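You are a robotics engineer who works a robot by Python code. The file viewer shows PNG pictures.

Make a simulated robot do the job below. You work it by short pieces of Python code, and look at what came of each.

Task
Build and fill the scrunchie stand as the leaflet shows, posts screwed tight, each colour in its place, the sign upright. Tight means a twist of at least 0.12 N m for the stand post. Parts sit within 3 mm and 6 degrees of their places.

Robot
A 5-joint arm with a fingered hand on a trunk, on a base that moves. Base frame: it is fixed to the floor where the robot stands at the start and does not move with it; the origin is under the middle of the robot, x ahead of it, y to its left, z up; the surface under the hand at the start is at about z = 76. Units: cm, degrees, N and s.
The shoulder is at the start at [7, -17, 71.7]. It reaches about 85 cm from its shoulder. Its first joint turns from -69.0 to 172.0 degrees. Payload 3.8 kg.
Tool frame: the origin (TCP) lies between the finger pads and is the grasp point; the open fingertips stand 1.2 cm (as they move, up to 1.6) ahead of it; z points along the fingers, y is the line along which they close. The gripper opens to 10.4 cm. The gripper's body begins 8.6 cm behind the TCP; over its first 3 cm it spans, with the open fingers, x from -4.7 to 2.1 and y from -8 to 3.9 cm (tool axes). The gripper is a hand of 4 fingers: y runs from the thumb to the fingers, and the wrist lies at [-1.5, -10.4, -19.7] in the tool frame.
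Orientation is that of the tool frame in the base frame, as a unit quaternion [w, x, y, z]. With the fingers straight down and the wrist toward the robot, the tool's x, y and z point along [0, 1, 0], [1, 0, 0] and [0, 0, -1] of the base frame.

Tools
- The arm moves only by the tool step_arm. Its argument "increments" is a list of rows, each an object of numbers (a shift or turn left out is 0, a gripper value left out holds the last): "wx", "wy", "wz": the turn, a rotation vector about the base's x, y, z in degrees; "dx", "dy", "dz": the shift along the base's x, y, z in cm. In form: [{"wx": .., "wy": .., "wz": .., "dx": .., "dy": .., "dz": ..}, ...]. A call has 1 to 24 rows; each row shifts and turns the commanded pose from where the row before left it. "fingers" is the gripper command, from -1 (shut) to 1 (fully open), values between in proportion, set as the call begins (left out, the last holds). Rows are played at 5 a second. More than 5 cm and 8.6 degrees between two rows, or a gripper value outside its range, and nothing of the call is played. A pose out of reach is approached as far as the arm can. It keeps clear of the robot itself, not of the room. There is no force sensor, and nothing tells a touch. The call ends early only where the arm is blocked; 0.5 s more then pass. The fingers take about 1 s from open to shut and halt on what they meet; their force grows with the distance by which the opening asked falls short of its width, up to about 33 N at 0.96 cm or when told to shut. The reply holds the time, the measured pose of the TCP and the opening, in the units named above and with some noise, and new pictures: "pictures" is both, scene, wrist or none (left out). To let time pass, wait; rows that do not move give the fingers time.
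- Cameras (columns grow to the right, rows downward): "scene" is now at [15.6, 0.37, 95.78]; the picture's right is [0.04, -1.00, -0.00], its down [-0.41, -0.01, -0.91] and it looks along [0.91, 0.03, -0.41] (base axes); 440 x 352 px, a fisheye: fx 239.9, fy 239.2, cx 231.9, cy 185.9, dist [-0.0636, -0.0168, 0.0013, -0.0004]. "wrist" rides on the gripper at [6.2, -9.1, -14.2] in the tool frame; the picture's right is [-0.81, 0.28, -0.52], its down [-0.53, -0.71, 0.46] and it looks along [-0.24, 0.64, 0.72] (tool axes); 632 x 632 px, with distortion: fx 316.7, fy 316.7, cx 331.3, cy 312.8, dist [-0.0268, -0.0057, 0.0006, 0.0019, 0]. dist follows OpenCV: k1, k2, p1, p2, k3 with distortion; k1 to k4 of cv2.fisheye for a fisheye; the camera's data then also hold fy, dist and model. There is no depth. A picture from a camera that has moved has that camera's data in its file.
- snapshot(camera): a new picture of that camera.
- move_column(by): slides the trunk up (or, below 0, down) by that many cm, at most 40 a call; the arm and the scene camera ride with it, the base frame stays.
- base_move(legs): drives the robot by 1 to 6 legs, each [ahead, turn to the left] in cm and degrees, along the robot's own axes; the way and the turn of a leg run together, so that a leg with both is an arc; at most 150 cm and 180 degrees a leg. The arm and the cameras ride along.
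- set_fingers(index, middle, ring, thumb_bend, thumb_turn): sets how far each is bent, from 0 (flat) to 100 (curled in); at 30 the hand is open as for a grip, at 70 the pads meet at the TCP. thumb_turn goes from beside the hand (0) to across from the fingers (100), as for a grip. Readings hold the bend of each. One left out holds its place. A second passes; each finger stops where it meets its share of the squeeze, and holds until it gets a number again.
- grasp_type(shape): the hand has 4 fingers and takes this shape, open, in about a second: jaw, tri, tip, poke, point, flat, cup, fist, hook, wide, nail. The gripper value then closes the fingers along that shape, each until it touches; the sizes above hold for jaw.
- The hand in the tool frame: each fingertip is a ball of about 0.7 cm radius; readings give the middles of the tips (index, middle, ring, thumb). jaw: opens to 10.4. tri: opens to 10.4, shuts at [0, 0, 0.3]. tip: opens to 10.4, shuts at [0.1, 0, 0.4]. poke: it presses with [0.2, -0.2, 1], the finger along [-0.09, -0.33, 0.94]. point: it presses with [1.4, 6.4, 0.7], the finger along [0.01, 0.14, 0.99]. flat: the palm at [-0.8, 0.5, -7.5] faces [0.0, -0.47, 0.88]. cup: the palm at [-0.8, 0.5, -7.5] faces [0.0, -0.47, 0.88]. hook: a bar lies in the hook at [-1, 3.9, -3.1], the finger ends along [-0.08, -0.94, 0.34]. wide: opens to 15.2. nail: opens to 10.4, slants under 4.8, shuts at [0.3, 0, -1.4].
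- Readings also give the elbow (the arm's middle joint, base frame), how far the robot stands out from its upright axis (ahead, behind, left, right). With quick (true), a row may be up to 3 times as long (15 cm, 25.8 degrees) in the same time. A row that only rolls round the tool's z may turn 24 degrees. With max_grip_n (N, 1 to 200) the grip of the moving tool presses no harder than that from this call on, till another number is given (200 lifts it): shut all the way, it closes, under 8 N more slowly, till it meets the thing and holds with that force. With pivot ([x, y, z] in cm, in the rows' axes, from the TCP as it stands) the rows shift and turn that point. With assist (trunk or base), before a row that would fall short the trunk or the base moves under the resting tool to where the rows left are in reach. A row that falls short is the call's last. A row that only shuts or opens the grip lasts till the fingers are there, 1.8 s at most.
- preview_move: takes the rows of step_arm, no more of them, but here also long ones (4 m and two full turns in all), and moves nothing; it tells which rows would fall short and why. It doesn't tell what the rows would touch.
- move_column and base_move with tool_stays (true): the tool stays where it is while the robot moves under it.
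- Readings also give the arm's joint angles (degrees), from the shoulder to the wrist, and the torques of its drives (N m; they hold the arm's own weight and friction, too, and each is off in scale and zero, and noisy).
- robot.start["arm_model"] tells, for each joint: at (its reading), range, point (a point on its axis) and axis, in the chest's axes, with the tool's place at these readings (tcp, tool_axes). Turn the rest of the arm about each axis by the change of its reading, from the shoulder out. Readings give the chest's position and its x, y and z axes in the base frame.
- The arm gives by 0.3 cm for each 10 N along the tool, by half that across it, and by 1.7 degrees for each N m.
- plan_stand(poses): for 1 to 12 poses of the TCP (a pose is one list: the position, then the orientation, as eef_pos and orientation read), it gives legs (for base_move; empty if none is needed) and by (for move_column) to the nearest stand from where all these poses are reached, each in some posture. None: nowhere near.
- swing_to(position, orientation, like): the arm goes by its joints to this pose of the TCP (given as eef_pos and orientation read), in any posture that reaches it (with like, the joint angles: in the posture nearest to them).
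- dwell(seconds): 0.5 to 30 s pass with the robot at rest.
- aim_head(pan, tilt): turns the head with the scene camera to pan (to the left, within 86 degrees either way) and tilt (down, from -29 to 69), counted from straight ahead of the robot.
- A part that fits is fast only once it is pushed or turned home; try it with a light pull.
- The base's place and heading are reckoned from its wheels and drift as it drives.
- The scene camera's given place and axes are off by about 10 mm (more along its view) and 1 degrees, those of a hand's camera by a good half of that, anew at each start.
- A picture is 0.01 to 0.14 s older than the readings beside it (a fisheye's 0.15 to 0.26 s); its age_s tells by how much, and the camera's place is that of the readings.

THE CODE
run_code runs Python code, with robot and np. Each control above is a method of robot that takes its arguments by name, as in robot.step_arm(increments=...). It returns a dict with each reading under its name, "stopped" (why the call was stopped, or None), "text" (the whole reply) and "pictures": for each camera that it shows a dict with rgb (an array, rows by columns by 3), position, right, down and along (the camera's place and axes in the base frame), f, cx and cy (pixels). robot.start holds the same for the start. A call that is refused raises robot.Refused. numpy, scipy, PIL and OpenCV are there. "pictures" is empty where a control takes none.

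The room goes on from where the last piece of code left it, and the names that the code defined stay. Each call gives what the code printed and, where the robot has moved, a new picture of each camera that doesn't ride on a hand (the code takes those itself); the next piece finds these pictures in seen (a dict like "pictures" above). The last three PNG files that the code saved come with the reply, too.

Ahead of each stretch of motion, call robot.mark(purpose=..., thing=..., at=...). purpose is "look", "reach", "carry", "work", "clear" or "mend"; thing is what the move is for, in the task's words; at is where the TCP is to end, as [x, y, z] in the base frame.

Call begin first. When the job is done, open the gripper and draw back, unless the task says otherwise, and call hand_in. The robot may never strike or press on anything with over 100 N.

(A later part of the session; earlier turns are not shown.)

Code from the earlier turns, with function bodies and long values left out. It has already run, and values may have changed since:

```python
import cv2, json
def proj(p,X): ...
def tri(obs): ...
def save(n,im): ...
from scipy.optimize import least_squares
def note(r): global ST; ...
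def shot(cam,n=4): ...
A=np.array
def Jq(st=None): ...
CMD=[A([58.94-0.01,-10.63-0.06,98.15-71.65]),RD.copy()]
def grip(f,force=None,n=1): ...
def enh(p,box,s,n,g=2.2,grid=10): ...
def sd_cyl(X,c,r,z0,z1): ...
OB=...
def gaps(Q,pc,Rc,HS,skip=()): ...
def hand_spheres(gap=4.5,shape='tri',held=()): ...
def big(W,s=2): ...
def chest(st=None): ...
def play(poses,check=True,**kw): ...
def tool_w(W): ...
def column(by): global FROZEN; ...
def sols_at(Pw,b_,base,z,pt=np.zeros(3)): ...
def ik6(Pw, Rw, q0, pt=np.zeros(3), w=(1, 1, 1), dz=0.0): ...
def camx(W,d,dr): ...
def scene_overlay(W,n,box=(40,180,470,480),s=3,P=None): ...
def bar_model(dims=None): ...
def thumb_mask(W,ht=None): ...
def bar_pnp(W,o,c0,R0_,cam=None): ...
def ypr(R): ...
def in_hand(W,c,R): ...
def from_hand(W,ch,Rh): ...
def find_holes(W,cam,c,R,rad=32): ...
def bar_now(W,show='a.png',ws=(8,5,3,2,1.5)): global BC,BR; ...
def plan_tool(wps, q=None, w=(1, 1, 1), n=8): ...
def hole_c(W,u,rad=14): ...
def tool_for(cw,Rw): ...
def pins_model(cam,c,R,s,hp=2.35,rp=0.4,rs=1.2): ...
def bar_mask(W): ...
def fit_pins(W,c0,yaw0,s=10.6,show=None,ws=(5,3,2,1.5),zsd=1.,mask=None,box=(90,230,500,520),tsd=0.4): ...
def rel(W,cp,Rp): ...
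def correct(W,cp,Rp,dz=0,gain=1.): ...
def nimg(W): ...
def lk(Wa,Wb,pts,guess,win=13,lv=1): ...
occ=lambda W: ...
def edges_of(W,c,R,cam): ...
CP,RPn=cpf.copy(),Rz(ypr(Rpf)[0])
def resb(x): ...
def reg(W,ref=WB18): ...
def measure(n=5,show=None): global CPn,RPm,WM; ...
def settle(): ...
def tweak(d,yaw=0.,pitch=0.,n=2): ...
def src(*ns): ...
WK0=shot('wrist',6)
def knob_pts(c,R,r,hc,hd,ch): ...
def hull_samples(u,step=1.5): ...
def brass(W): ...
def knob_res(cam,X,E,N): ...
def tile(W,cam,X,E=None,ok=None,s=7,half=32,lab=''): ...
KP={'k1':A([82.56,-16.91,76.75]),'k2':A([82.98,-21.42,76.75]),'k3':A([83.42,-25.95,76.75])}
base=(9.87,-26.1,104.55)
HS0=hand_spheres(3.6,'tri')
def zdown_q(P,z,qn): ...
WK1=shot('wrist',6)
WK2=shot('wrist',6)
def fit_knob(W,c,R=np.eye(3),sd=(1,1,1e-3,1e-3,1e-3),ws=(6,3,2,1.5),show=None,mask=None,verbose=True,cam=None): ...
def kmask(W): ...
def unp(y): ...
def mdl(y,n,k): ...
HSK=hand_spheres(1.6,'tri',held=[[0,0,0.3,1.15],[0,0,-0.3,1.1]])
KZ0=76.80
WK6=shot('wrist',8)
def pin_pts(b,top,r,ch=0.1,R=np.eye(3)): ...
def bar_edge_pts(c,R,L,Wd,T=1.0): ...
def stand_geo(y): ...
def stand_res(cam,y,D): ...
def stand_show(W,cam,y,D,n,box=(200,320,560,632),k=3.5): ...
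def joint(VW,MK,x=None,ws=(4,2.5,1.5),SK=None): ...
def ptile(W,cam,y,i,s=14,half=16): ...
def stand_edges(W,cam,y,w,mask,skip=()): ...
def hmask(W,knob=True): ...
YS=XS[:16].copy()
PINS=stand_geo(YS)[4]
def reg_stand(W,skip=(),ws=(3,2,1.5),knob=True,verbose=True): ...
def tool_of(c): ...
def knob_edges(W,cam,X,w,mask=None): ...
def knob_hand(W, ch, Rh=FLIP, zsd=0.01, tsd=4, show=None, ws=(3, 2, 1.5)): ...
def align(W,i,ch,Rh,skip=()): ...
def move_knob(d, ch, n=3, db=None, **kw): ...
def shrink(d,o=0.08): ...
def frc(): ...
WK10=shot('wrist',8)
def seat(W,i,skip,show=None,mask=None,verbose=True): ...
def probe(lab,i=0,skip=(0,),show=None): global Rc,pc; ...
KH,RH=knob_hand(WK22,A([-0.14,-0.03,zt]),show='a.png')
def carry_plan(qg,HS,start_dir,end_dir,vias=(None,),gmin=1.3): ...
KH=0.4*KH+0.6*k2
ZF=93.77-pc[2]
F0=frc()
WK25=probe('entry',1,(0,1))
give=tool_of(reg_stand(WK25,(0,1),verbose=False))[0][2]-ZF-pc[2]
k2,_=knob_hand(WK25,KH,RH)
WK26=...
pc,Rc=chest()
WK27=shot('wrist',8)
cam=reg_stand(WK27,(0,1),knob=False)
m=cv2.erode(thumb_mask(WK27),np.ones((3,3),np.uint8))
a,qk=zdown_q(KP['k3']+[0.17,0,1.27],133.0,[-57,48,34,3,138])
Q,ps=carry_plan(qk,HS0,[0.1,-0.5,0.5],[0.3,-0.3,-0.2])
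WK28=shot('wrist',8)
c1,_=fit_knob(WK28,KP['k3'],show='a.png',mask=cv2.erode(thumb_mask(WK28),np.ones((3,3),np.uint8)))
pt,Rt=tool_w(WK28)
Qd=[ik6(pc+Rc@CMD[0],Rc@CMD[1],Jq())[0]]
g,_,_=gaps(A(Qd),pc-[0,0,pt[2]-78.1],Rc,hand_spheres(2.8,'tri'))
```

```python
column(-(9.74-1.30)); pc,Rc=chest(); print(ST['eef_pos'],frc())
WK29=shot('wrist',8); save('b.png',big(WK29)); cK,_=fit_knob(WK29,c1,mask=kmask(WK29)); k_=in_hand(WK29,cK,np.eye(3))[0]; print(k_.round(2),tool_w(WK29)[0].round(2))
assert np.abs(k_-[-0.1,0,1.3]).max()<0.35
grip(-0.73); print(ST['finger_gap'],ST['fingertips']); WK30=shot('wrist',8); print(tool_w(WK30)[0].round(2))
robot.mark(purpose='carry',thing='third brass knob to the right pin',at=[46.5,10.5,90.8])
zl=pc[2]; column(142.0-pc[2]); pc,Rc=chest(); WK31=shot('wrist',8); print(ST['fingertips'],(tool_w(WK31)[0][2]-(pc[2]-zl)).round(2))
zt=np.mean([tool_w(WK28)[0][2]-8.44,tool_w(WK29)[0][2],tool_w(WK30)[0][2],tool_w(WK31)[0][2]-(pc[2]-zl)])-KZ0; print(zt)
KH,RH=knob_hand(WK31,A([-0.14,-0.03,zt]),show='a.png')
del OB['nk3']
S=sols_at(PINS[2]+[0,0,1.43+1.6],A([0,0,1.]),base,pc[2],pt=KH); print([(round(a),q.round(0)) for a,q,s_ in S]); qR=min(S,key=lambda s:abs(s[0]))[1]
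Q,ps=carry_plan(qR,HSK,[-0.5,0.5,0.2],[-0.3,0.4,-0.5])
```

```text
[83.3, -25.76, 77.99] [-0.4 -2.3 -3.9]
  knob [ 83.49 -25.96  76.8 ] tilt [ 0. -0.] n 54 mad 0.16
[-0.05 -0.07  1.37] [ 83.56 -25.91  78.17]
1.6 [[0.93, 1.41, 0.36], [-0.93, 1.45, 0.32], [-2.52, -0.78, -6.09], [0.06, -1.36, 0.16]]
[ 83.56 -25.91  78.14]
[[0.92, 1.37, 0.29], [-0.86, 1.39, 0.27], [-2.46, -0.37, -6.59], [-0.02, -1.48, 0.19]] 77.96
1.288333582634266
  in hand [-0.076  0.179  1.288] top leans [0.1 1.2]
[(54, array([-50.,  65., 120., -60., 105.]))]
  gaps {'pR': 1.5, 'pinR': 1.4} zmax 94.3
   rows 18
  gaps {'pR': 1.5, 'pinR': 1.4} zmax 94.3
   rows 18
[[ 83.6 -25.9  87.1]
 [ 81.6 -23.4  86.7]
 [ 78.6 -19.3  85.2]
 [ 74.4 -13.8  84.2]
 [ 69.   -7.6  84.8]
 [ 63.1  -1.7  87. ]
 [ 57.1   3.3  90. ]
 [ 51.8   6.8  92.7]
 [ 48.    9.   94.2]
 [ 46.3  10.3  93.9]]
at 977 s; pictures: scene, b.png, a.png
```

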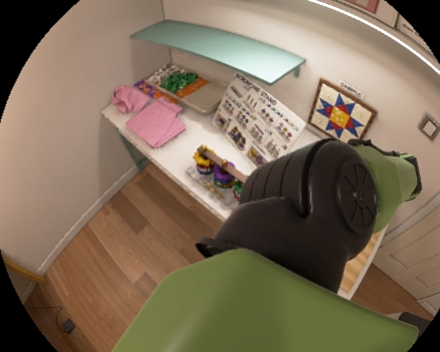

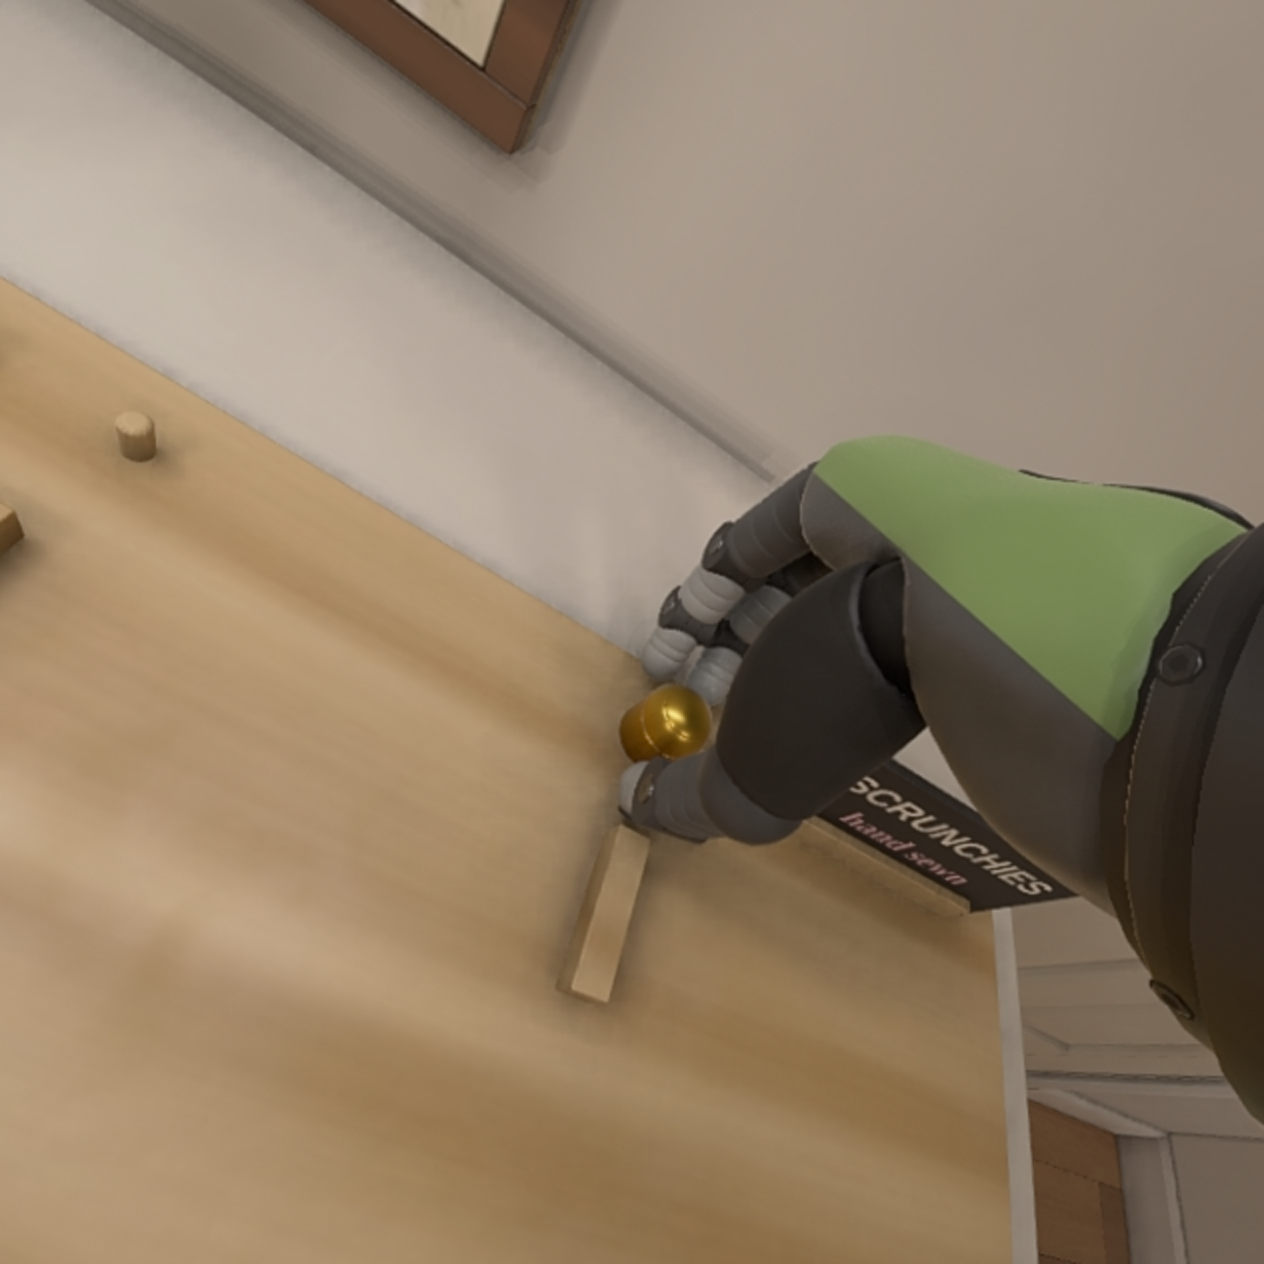

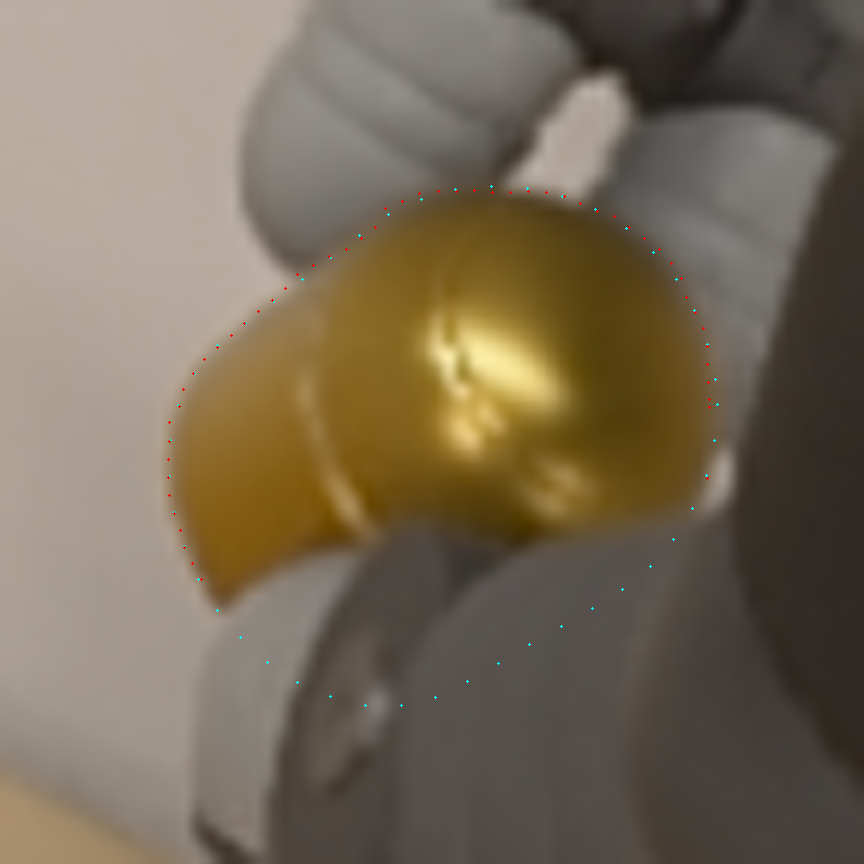

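```python
WK32=WK31; play(ps); settle(); print(ST['eef_pos'],ST['fingertips'],Jq())
WK33=shot('wrist',8); save('b.png',big(WK33)); k2,r2=knob_hand(WK33,KH,RH,show='a.png'); KH=(KH+k2)/2; d,ax=align(WK33,2,KH,RH,skip=(0,1))
```

```text
[46.28, 10.35, 93.78] [[0.8, 1.41, 0.3], [-0.79, 1.37, 0.42], [-2.46, -0.37, -6.59], [-0.02, -1.48, 0.19]] [-50.2  64.9 119.7 -60.2 105.6]
  in hand [-0.039  0.156  1.289] top leans [ 0.8 -0.6]
  reg [ 0.13 -0.21 -0.05 -0.1   0.02  0.07] [('b0', 53, 0.04), ('b1', 35, -0.08), ('b2', 9, -0.05), ('b3', 2, -0.06), ('p2', 25, 0.11)]
  pin-knob [-0.001  0.198] foot above pin top 1.58 above bar 3.01 lean [1.1 0.9] tcp [46.34 10.12 93.84]
at 981 s; pictures: scene, b.png, a.png
```

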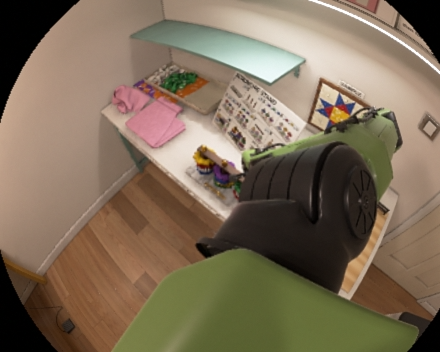

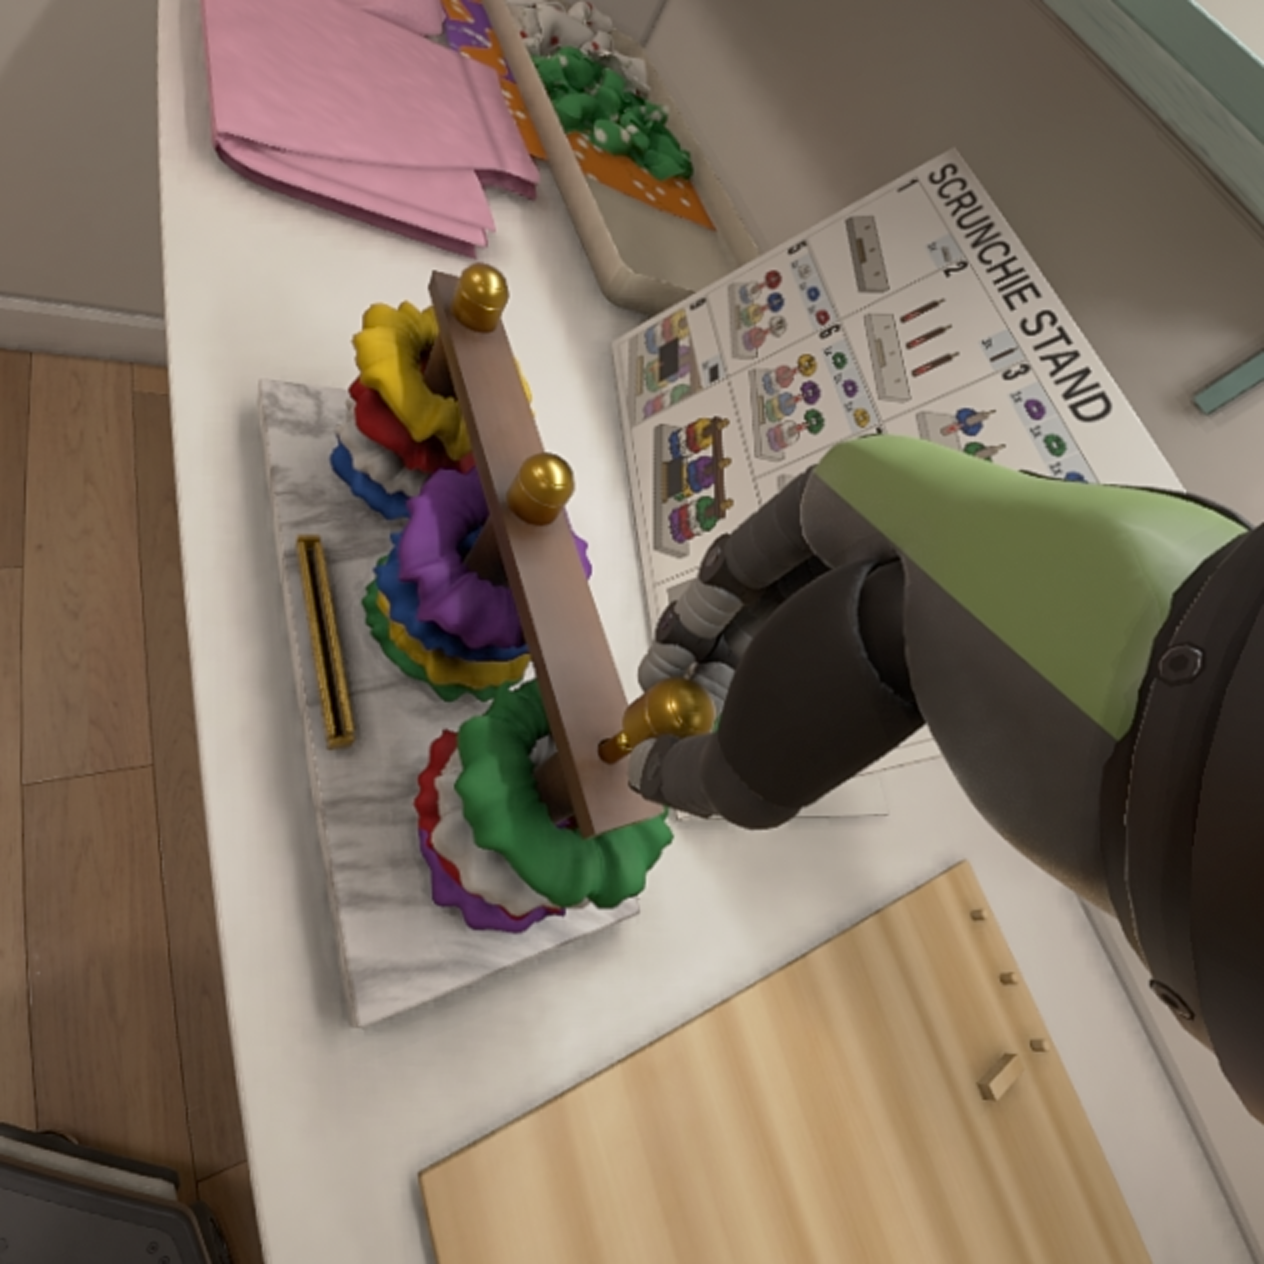

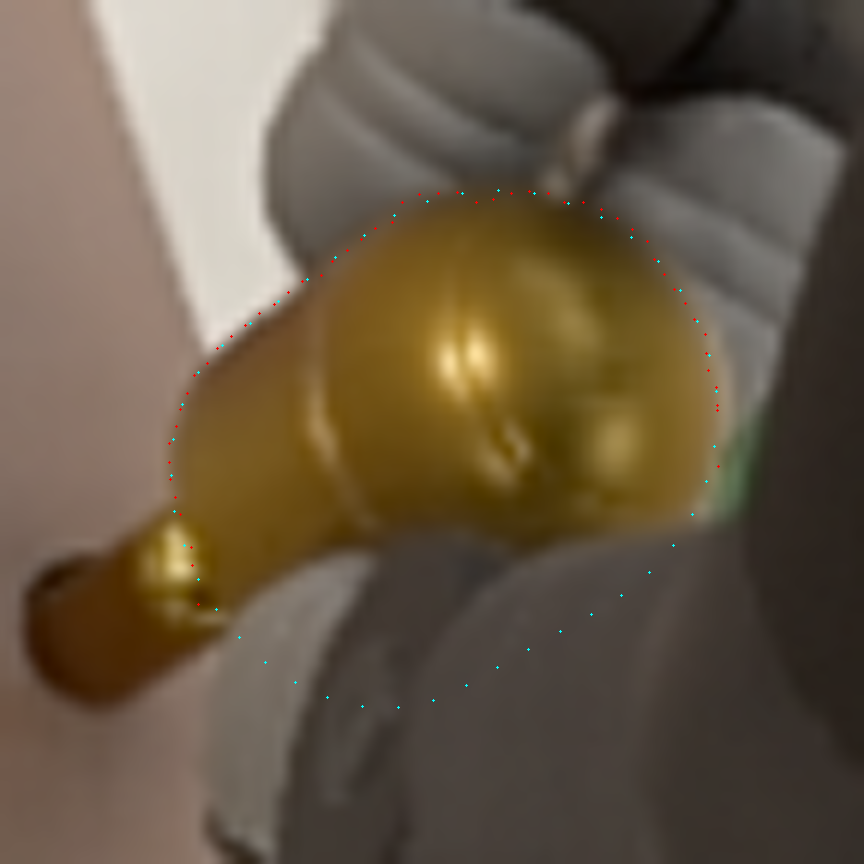

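```python
move_knob(shrink(d,0.06),KH,n=2); settle()
WK34=shot('wrist',8); k2,r2=knob_hand(WK34,KH,RH); d,ax=align(WK34,2,KH,RH,skip=(0,1)); cam=reg_stand(WK34,(0,1),verbose=False); save('a.png',ptile(WK34,cam,YS,2,s=14,half=24))
```

```text
q [-50.  65. 119. -60. 105.] tool lean [0. 0.]
  in hand [-0.039  0.159  1.289] top leans [ 0.8 -0.5]
  reg [ 0.16 -0.02 -0.02 -0.21 -0.09 -0.09] [('b0', 53, -0.05), ('b1', 35, 0.12), ('b3', 2, 0.41), ('p2', 4, -0.79)]
  pin-knob [ 0.104 -0.305] foot above pin top 1.46 above bar 2.89 lean [0.9 0.8] tcp [46.24 10.62 93.72]
at 983 s; pictures: scene, a.png
```

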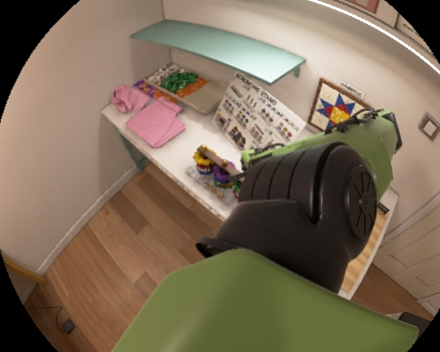

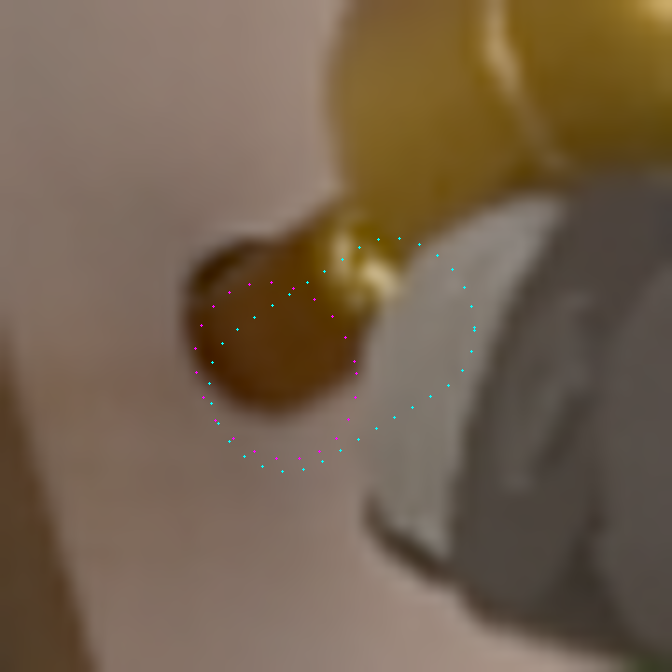

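```python
def reg_stand(W,skip=(),ws=(7,4,2,1.5),knob=True,verbose=True,e0=None):
    m=hmask(W,knob); e=np.zeros(6) if e0 is None else A(e0,float); sd=A([.2,.2,.06,.1,.1,.1])
    for w in ws:
        D=stand_edges(W,camx(W,e[:3],e[3:]),YS,w,m,skip)
        if w>4: D=[d for d in D if d[0]=='b']
        so=least_squares(lambda y:np.r_[np.concatenate(stand_res(camx(W,y[:3],y[3:]),YS,D))/0.4,y/sd],e,loss='soft_l1'); e=so.x
    cam=camx(W,e[:3],e[3:])
    if verbose: print('  reg',e.round(2),[(d[0]+str(d[1]),len(r),round(float(np.median(r)),2)) for d,r in zip(D,stand_res(cam,YS,D)) if len(r)])
    return cam
align(WK33,2,KH,RH,skip=(0,1)); d,ax=align(WK34,2,KH,RH,skip=(0,1))
save('a.png',np.hstack([ptile(W,reg_stand(W,(0,1),verbose=False),YS,2,s=12,half=24) for W in (WK33,WK34)]))
for W in (WK33,WK34):
    cam=reg_stand(W,(0,1),verbose=False)
    for i in (0,1): fit_knob(W,PINS[i],sd=(1,1,.01,1,1),cam=cam)
print(A(PINS).round(2))
```

```text
reg [ 0.14 -0.22 -0.06 -0.06  0.04  0.09] [('b0', 53, 0.03), ('b1', 36, -0.07), ('b2', 9, -0.12), ('b3', 2, -0.06), ('p2', 25, 0.11)]
  pin-knob [-0.008  0.198] foot above pin top 1.57 above bar 3.0 lean [1.2 0.8] tcp [46.35 10.12 93.83]
  reg [ 0.22 -0.39  0.01  0.01  0.03  0.04] [('b0', 53, 0.07), ('b1', 35, -0.1), ('b2', 9, 0.12), ('b3', 3, -0.1), ('p2', 18, 0.04)]
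  pin-knob [ 0.088 -0.02 ] foot above pin top 1.49 above bar 2.92 lean [1.  0.6] tcp [46.25 10.33 93.75]
  knob [44.43 31.51 89.53] tilt [0.1 0. ] n 56 mad 0.15
  knob [45.52 21.   89.54] tilt [-0.3  0.1] n 55 mad 0.13
  knob [44.46 31.49 89.53] tilt [ 0.2 -0.1] n 57 mad 0.16
  knob [45.5  20.96 89.54] tilt [-0.2  0.4] n 55 mad 0.13
[[44.43 31.54 89.53]
 [45.44 21.01 89.54]
 [46.48 10.43 89.54]]
at 983 s; pictures: a.png
```

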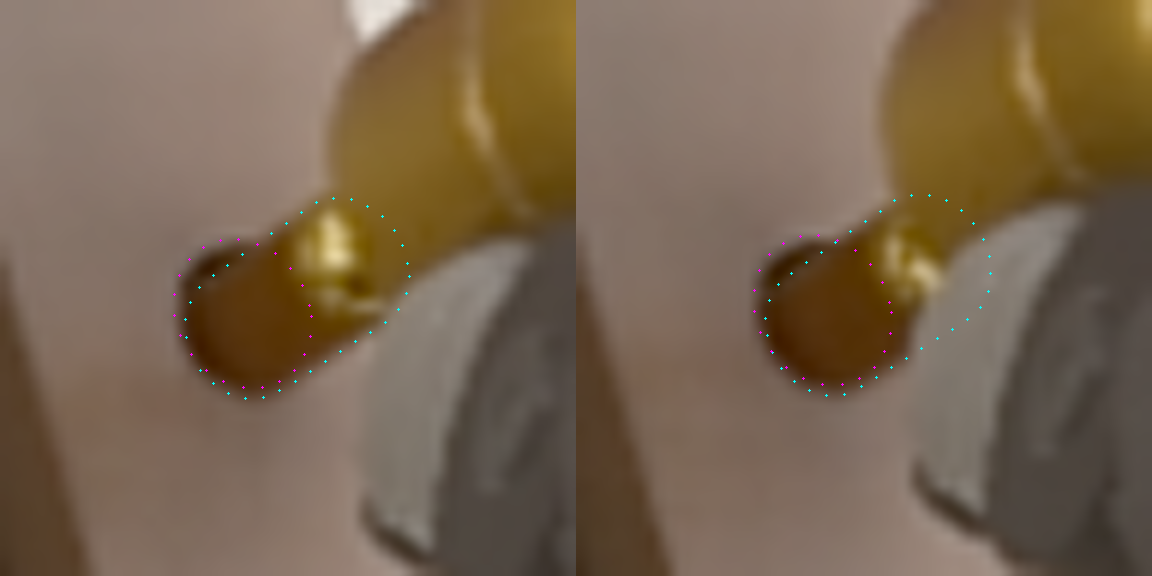

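```python
move_knob([0.04,0,0],KH,n=2); settle()
WK35=shot('wrist',8); d,ax=align(WK35,2,KH,RH,skip=(0,1))
if np.linalg.norm(d[:2])<0.08:
    ZF=tool_of(reg_stand(WK35,(0,1),verbose=False))[0][2]-pc[2]; F0=frc(); print(F0)
    robot.mark(purpose='work',thing='press the third brass knob onto the right pin',at=[46.35,10.3,90.85])
    column(-2.0); WK36=probe('entry',2,(0,1,2),show='a.png'); k2,_=knob_hand(WK36,KH,RH)
```

```text
q [-50.  65. 119. -60. 105.] tool lean [0. 0.]
  reg [ 0.16 -0.33  0.02  0.   -0.01  0.07] [('b0', 53, 0.02), ('b1', 36, 0.06), ('b2', 9, -0.03), ('b3', 2, -0.14), ('p2', 18, 0.05)]
  pin-knob [ 0.056 -0.04 ] foot above pin top 1.56 above bar 2.99 lean [1.  0.6] tcp [46.28 10.35 93.82]
[ 0.  -0.8  0.1]
entry F [ 1.2 -0.6  2. ] tcp z 91.67 raw 91.84 give -0.15  knob foot above bar 0.59 off axis [0.   0.01]
  in hand [-0.036  0.123  1.289] top leans [ 2.3 -1.6]
at 985 s; pictures: scene, a.png
```

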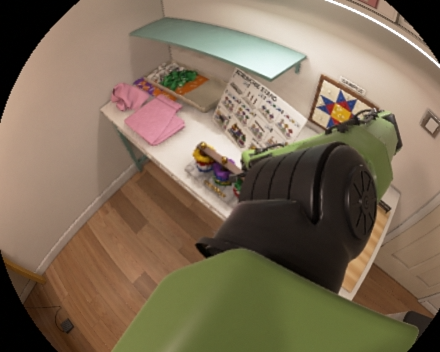

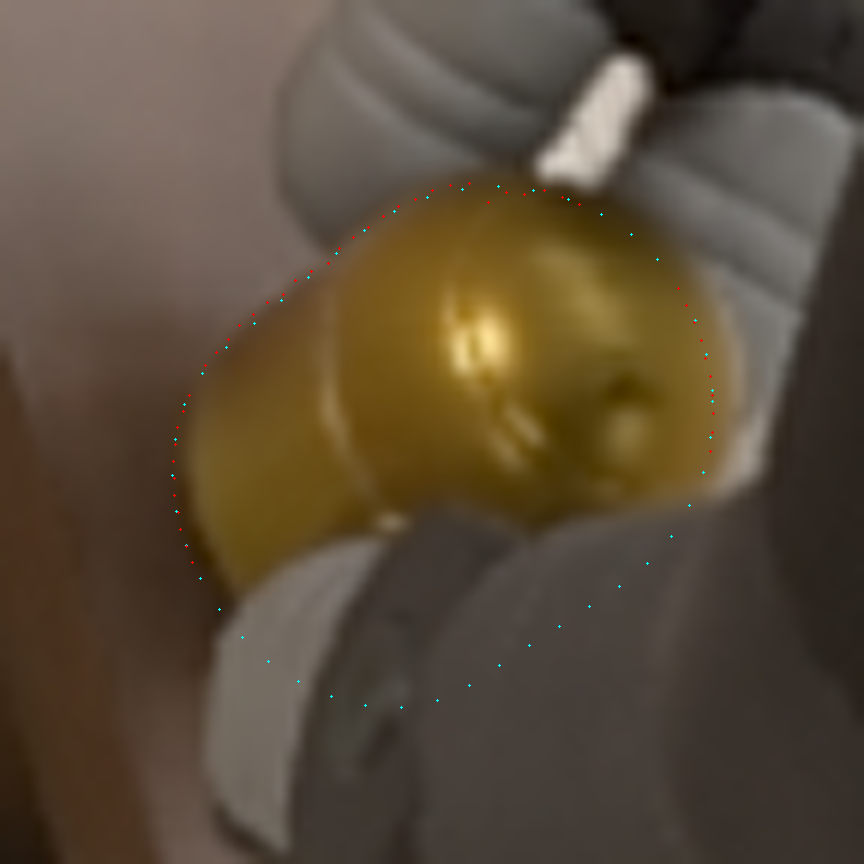

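```python
column(-1.45); WK37=probe('press',2,(0,1,2),show='a.png'); print(ST['eef_pos'])
```

```text
press F [ 2.6 -1.8 12.2] tcp z 90.61 raw 90.72 give 0.25  knob foot above bar -0.06 off axis [0.   0.05]
[46.05, 10.67, 90.79]
at 986 s; pictures: scene, a.png
```

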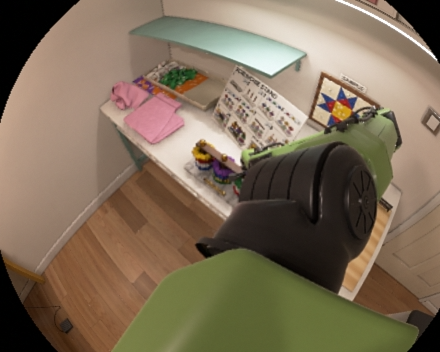

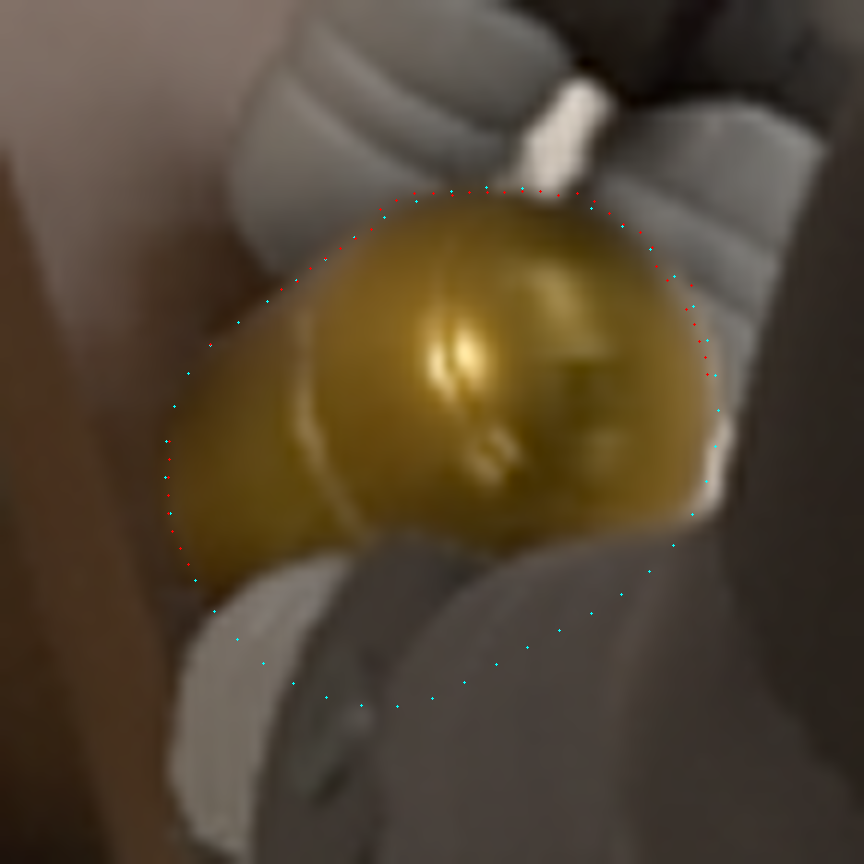

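```python
robot.mark(purpose='clear',thing='third brass knob',at=[46.3,10.35,95.0])
column(0.4); grip(-0.36); print(ST['finger_gap']); column(4.3); pc,Rc=chest(); print(pc); WK38=shot('wrist',8); save('b.png',big(WK38))
cam=reg_stand(WK38,(0,1,2),knob=False); m=cv2.erode(thumb_mask(WK38),np.ones((3,3),np.uint8))
for i in (0,1,2): fit_knob(WK38,PINS[i],sd=(1,1,.01,3,3),mask=m,cam=cam,show='a.png'); print(PINS[i].round(2))
OB['pinR']=lambda X:sd_cyl(X,PINS[2][:2],1.1,89.5,92.1)
```

```text
3.66
[  9.87 -26.1  143.25]
  reg [ 0.07 -0.23  0.06  0.05 -0.01 -0.01] [('b0', 52, 0.04), ('b1', 35, -0.03), ('b2', 8, 0.14), ('b3', 2, -0.22)]
  knob [44.46 31.48 89.53] tilt [ 0.8 -0.1] n 52 mad 0.2
[44.43 31.54 89.53]
  knob [45.47 20.92 89.54] tilt [-1.8  1.9] n 53 mad 0.1
[45.44 21.01 89.54]
  knob [46.43 10.41 89.54] tilt [-0.9  1.1] n 54 mad 0.12
[46.48 10.43 89.54]
at 989 s; pictures: scene, b.png, a.png
```

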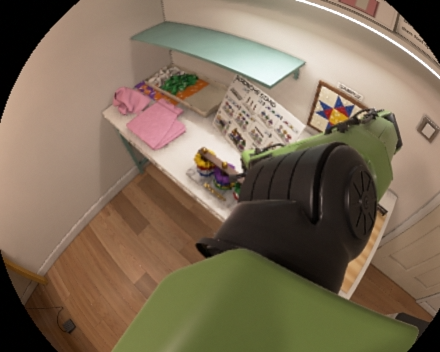

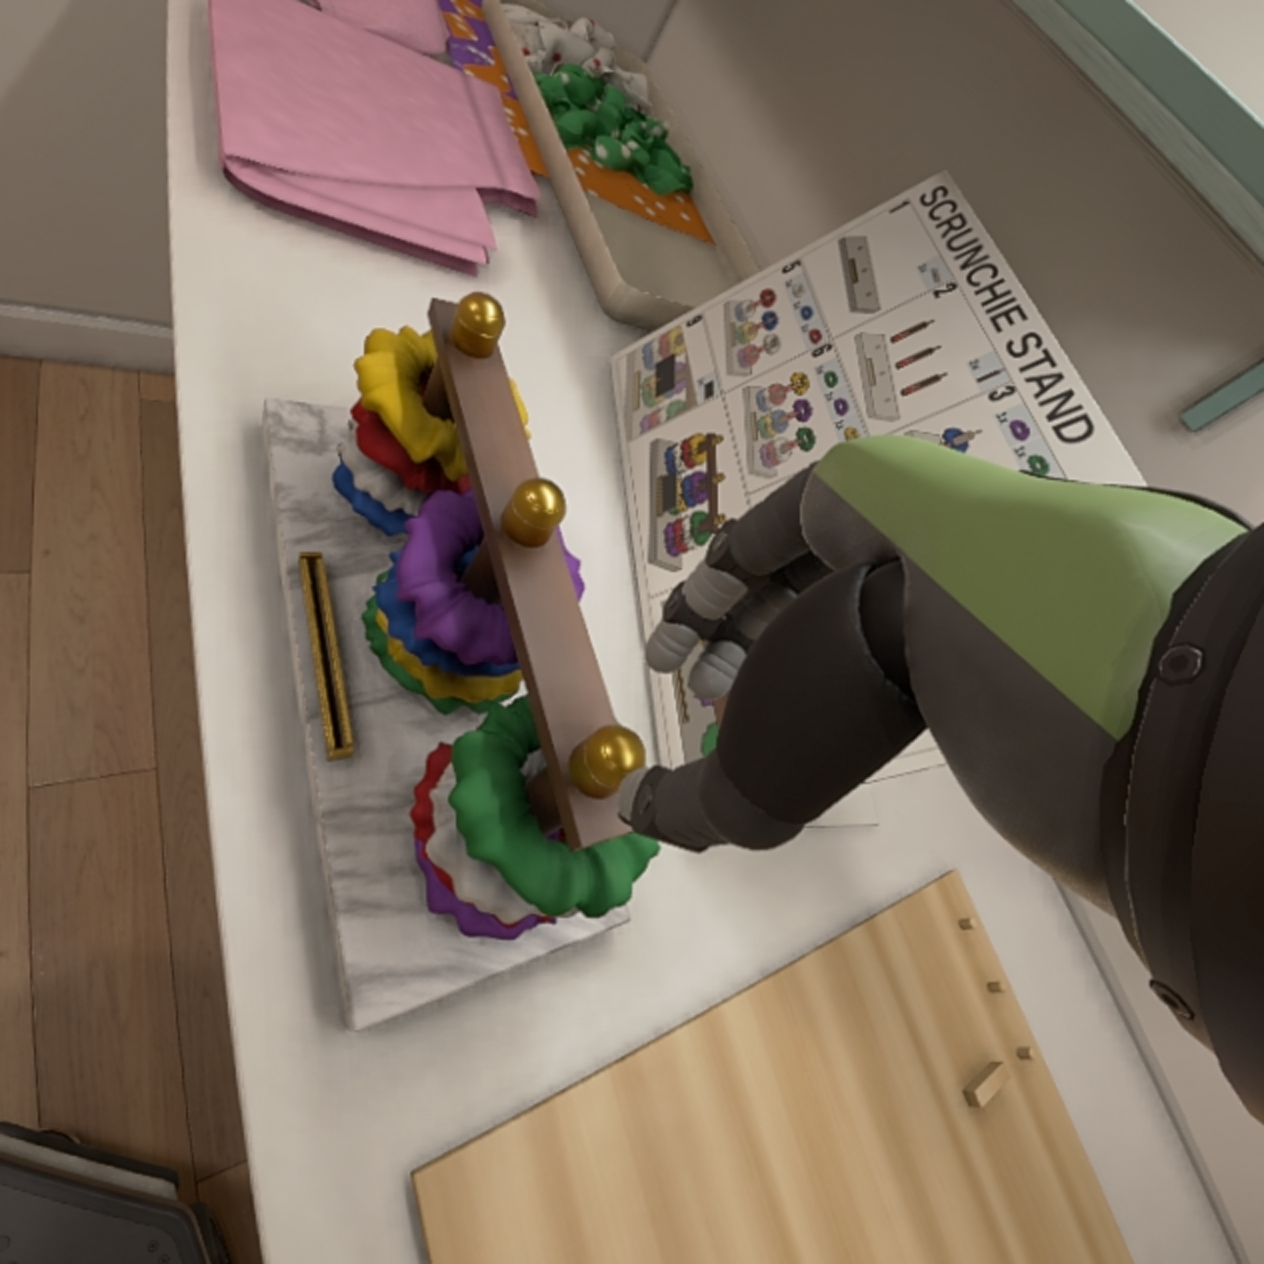

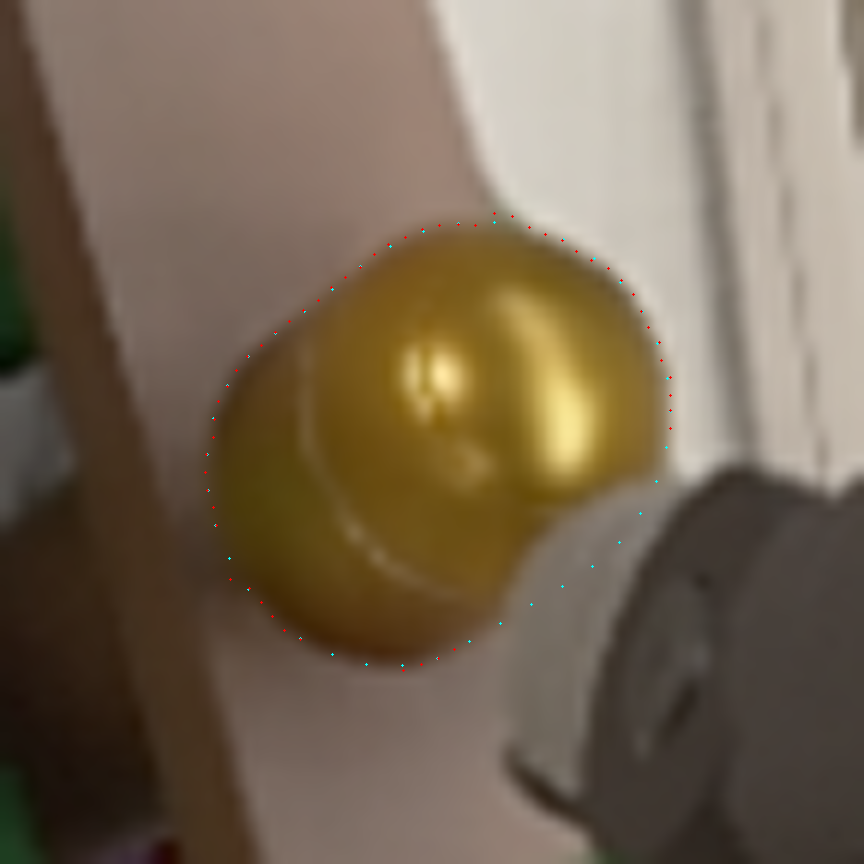

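```python
enh(WK38,(130,265,200,390),9,'a.png',g=1.5); enh(WK0,(150,430,310,525),8,'b.png',g=1.5); enh(WK2,(405,465,560,565),8,'c.png',g=2.0)
```

```text
at 989 s; pictures: a.png, b.png, c.png
```

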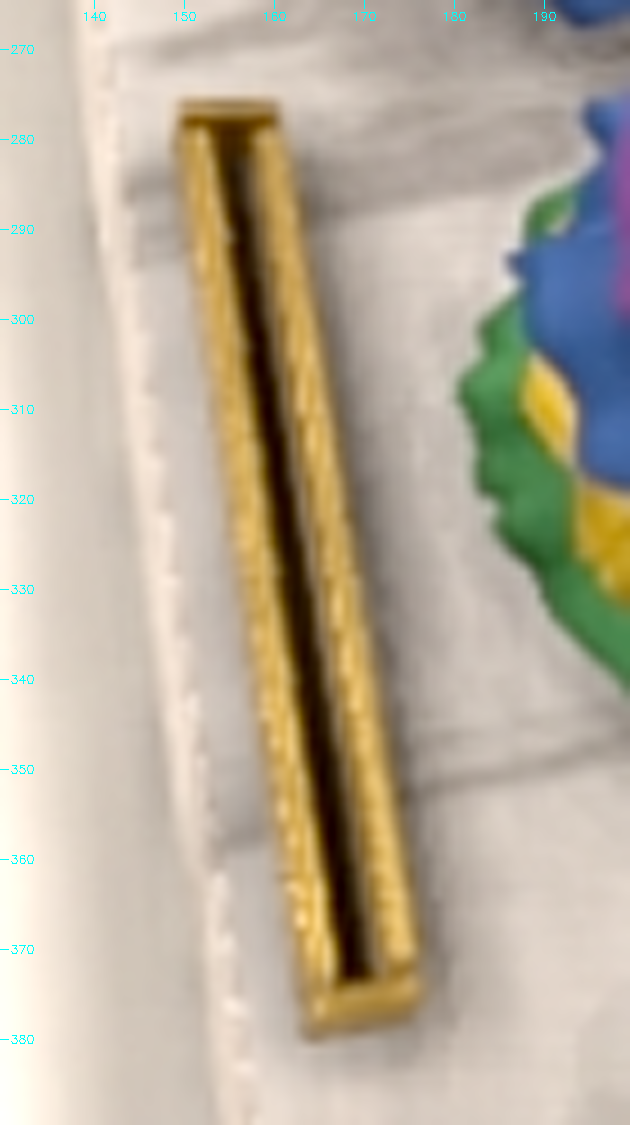

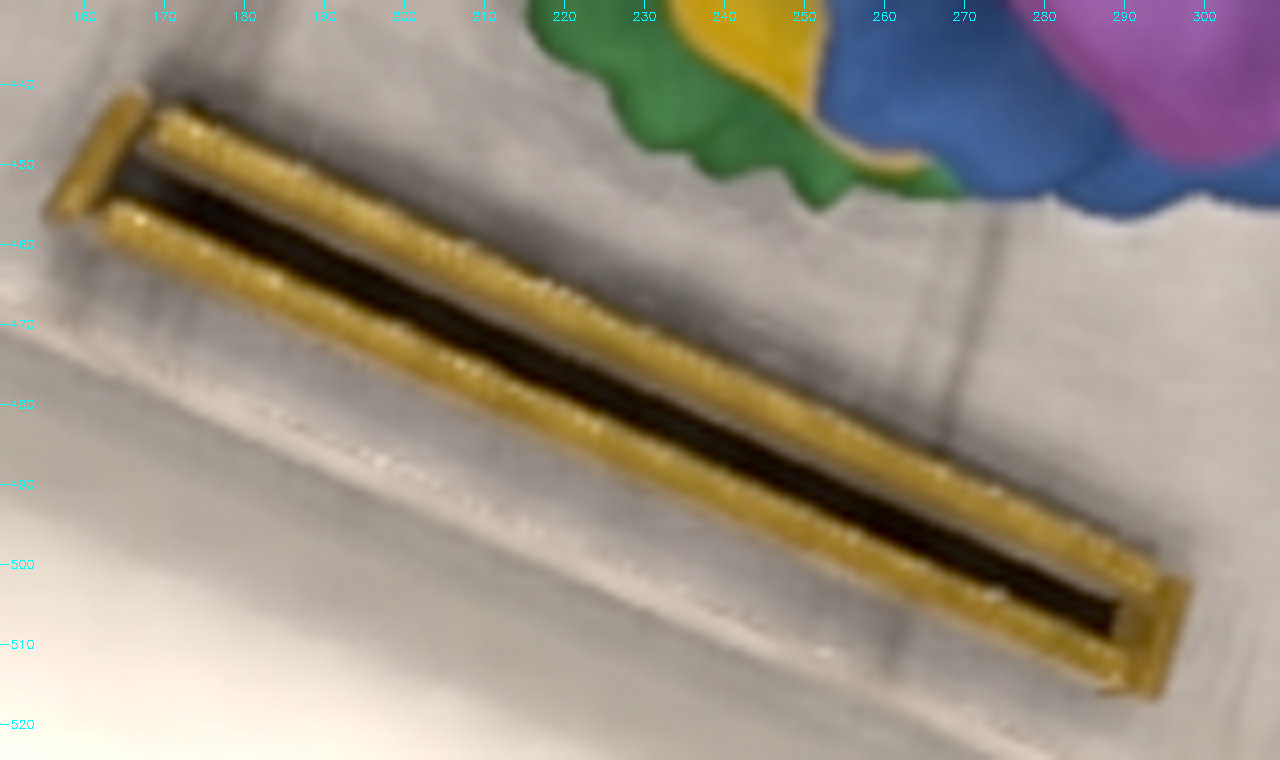

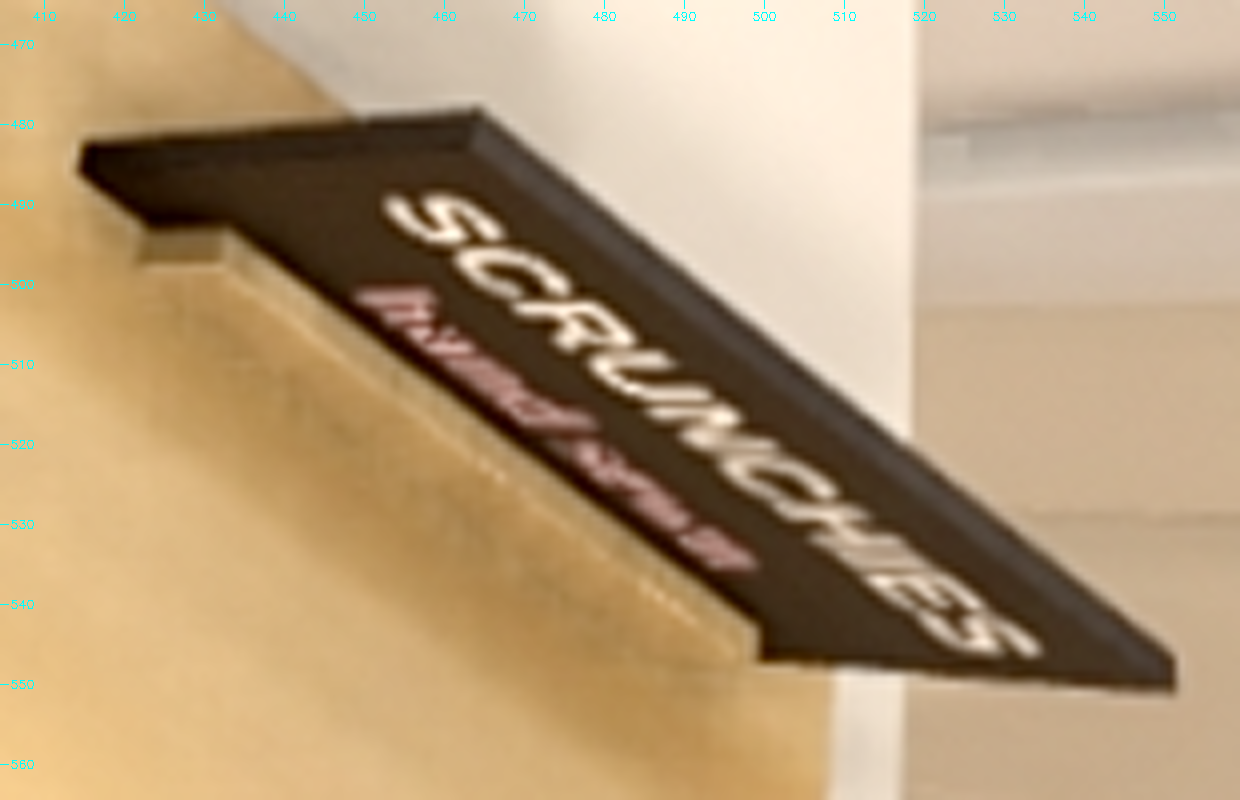

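```python
RC={'WK0':reg_stand(WK0,(),knob=False,verbose=False),'WK1':reg_stand(WK1,(),knob=False,verbose=False),'WK6':reg_stand(WK6,verbose=False),'WK10':reg_stand(WK10,(0,),verbose=False),'WK26':reg_stand(WK26,(0,1),verbose=False),'WK37':reg_stand(WK37,(0,1,2),verbose=False),'WK38':reg_stand(WK38,(0,1,2),knob=False,verbose=False)}
def slot_tile(n,s=7,pad=10,ov=None):
    W=globals()[n]; cam=RC[n]; u=proj(cam,[[38.3,26.3,79],[40.2,15,79],[39.3,26.4,78],[39,14.9,78]]); x0,y0=(u.min(0)-pad).astype(int); x1,y1=np.minimum((u.max(0)+pad).astype(int),632)
    im=enh(W,(x0,y0,x1,y1),s,'tmp.png',g=1.5); 
    if ov is not None:
        for P in ov:
            for u in proj(cam,P): cv2.circle(im,(int((u[0]-x0+.5)*s),int((u[1]-y0+.5)*s)),1,(0,255,255),-1)
    return im
save('a.png',slot_tile('WK37',8)); save('b.png',slot_tile('WK10',8)); save('c.png',slot_tile('WK26',8))
for nm,o in {'FL':[('WK0',(155.5,456)),('WK38',(149.5,275.8))],'BL':[('WK0',(166.4,440.5)),('WK38',(160.4,275.6))],'FR':[('WK0',(294.5,516.8)),('WK38',(163.4,377.3))],'BR':[('WK0',(298.6,502.3)),('WK38',(176.4,375.6))]}.items():
    X,e=tri([(RC[n],A(u,float)) for n,u in o]); print(nm,X.round(2),e,(RPn.T@(X-PINS[1])).round(2))
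```

```text
FL [38.03 25.74 78.87] [array([ 0.4, -0.7]), array([-0.5,  0. ])] [ -6.93   5.41 -10.67]
BL [39.05 25.76 79.03] [array([ 0.1, -0.1]), array([-0.1,  0. ])] [ -5.9    5.34 -10.51]
FR [39.03 14.95 78.99] [array([-0.2,  0.4]), array([ 0.4, -0.1])] [ -6.96  -5.42 -10.54]
BR [40.08 15.03 78.91] [array([ 0.1, -0.3]), array([-0.2,  0. ])] [ -5.91  -5.44 -10.62]
at 989 s; pictures: b.png, tmp.png, c.png
```

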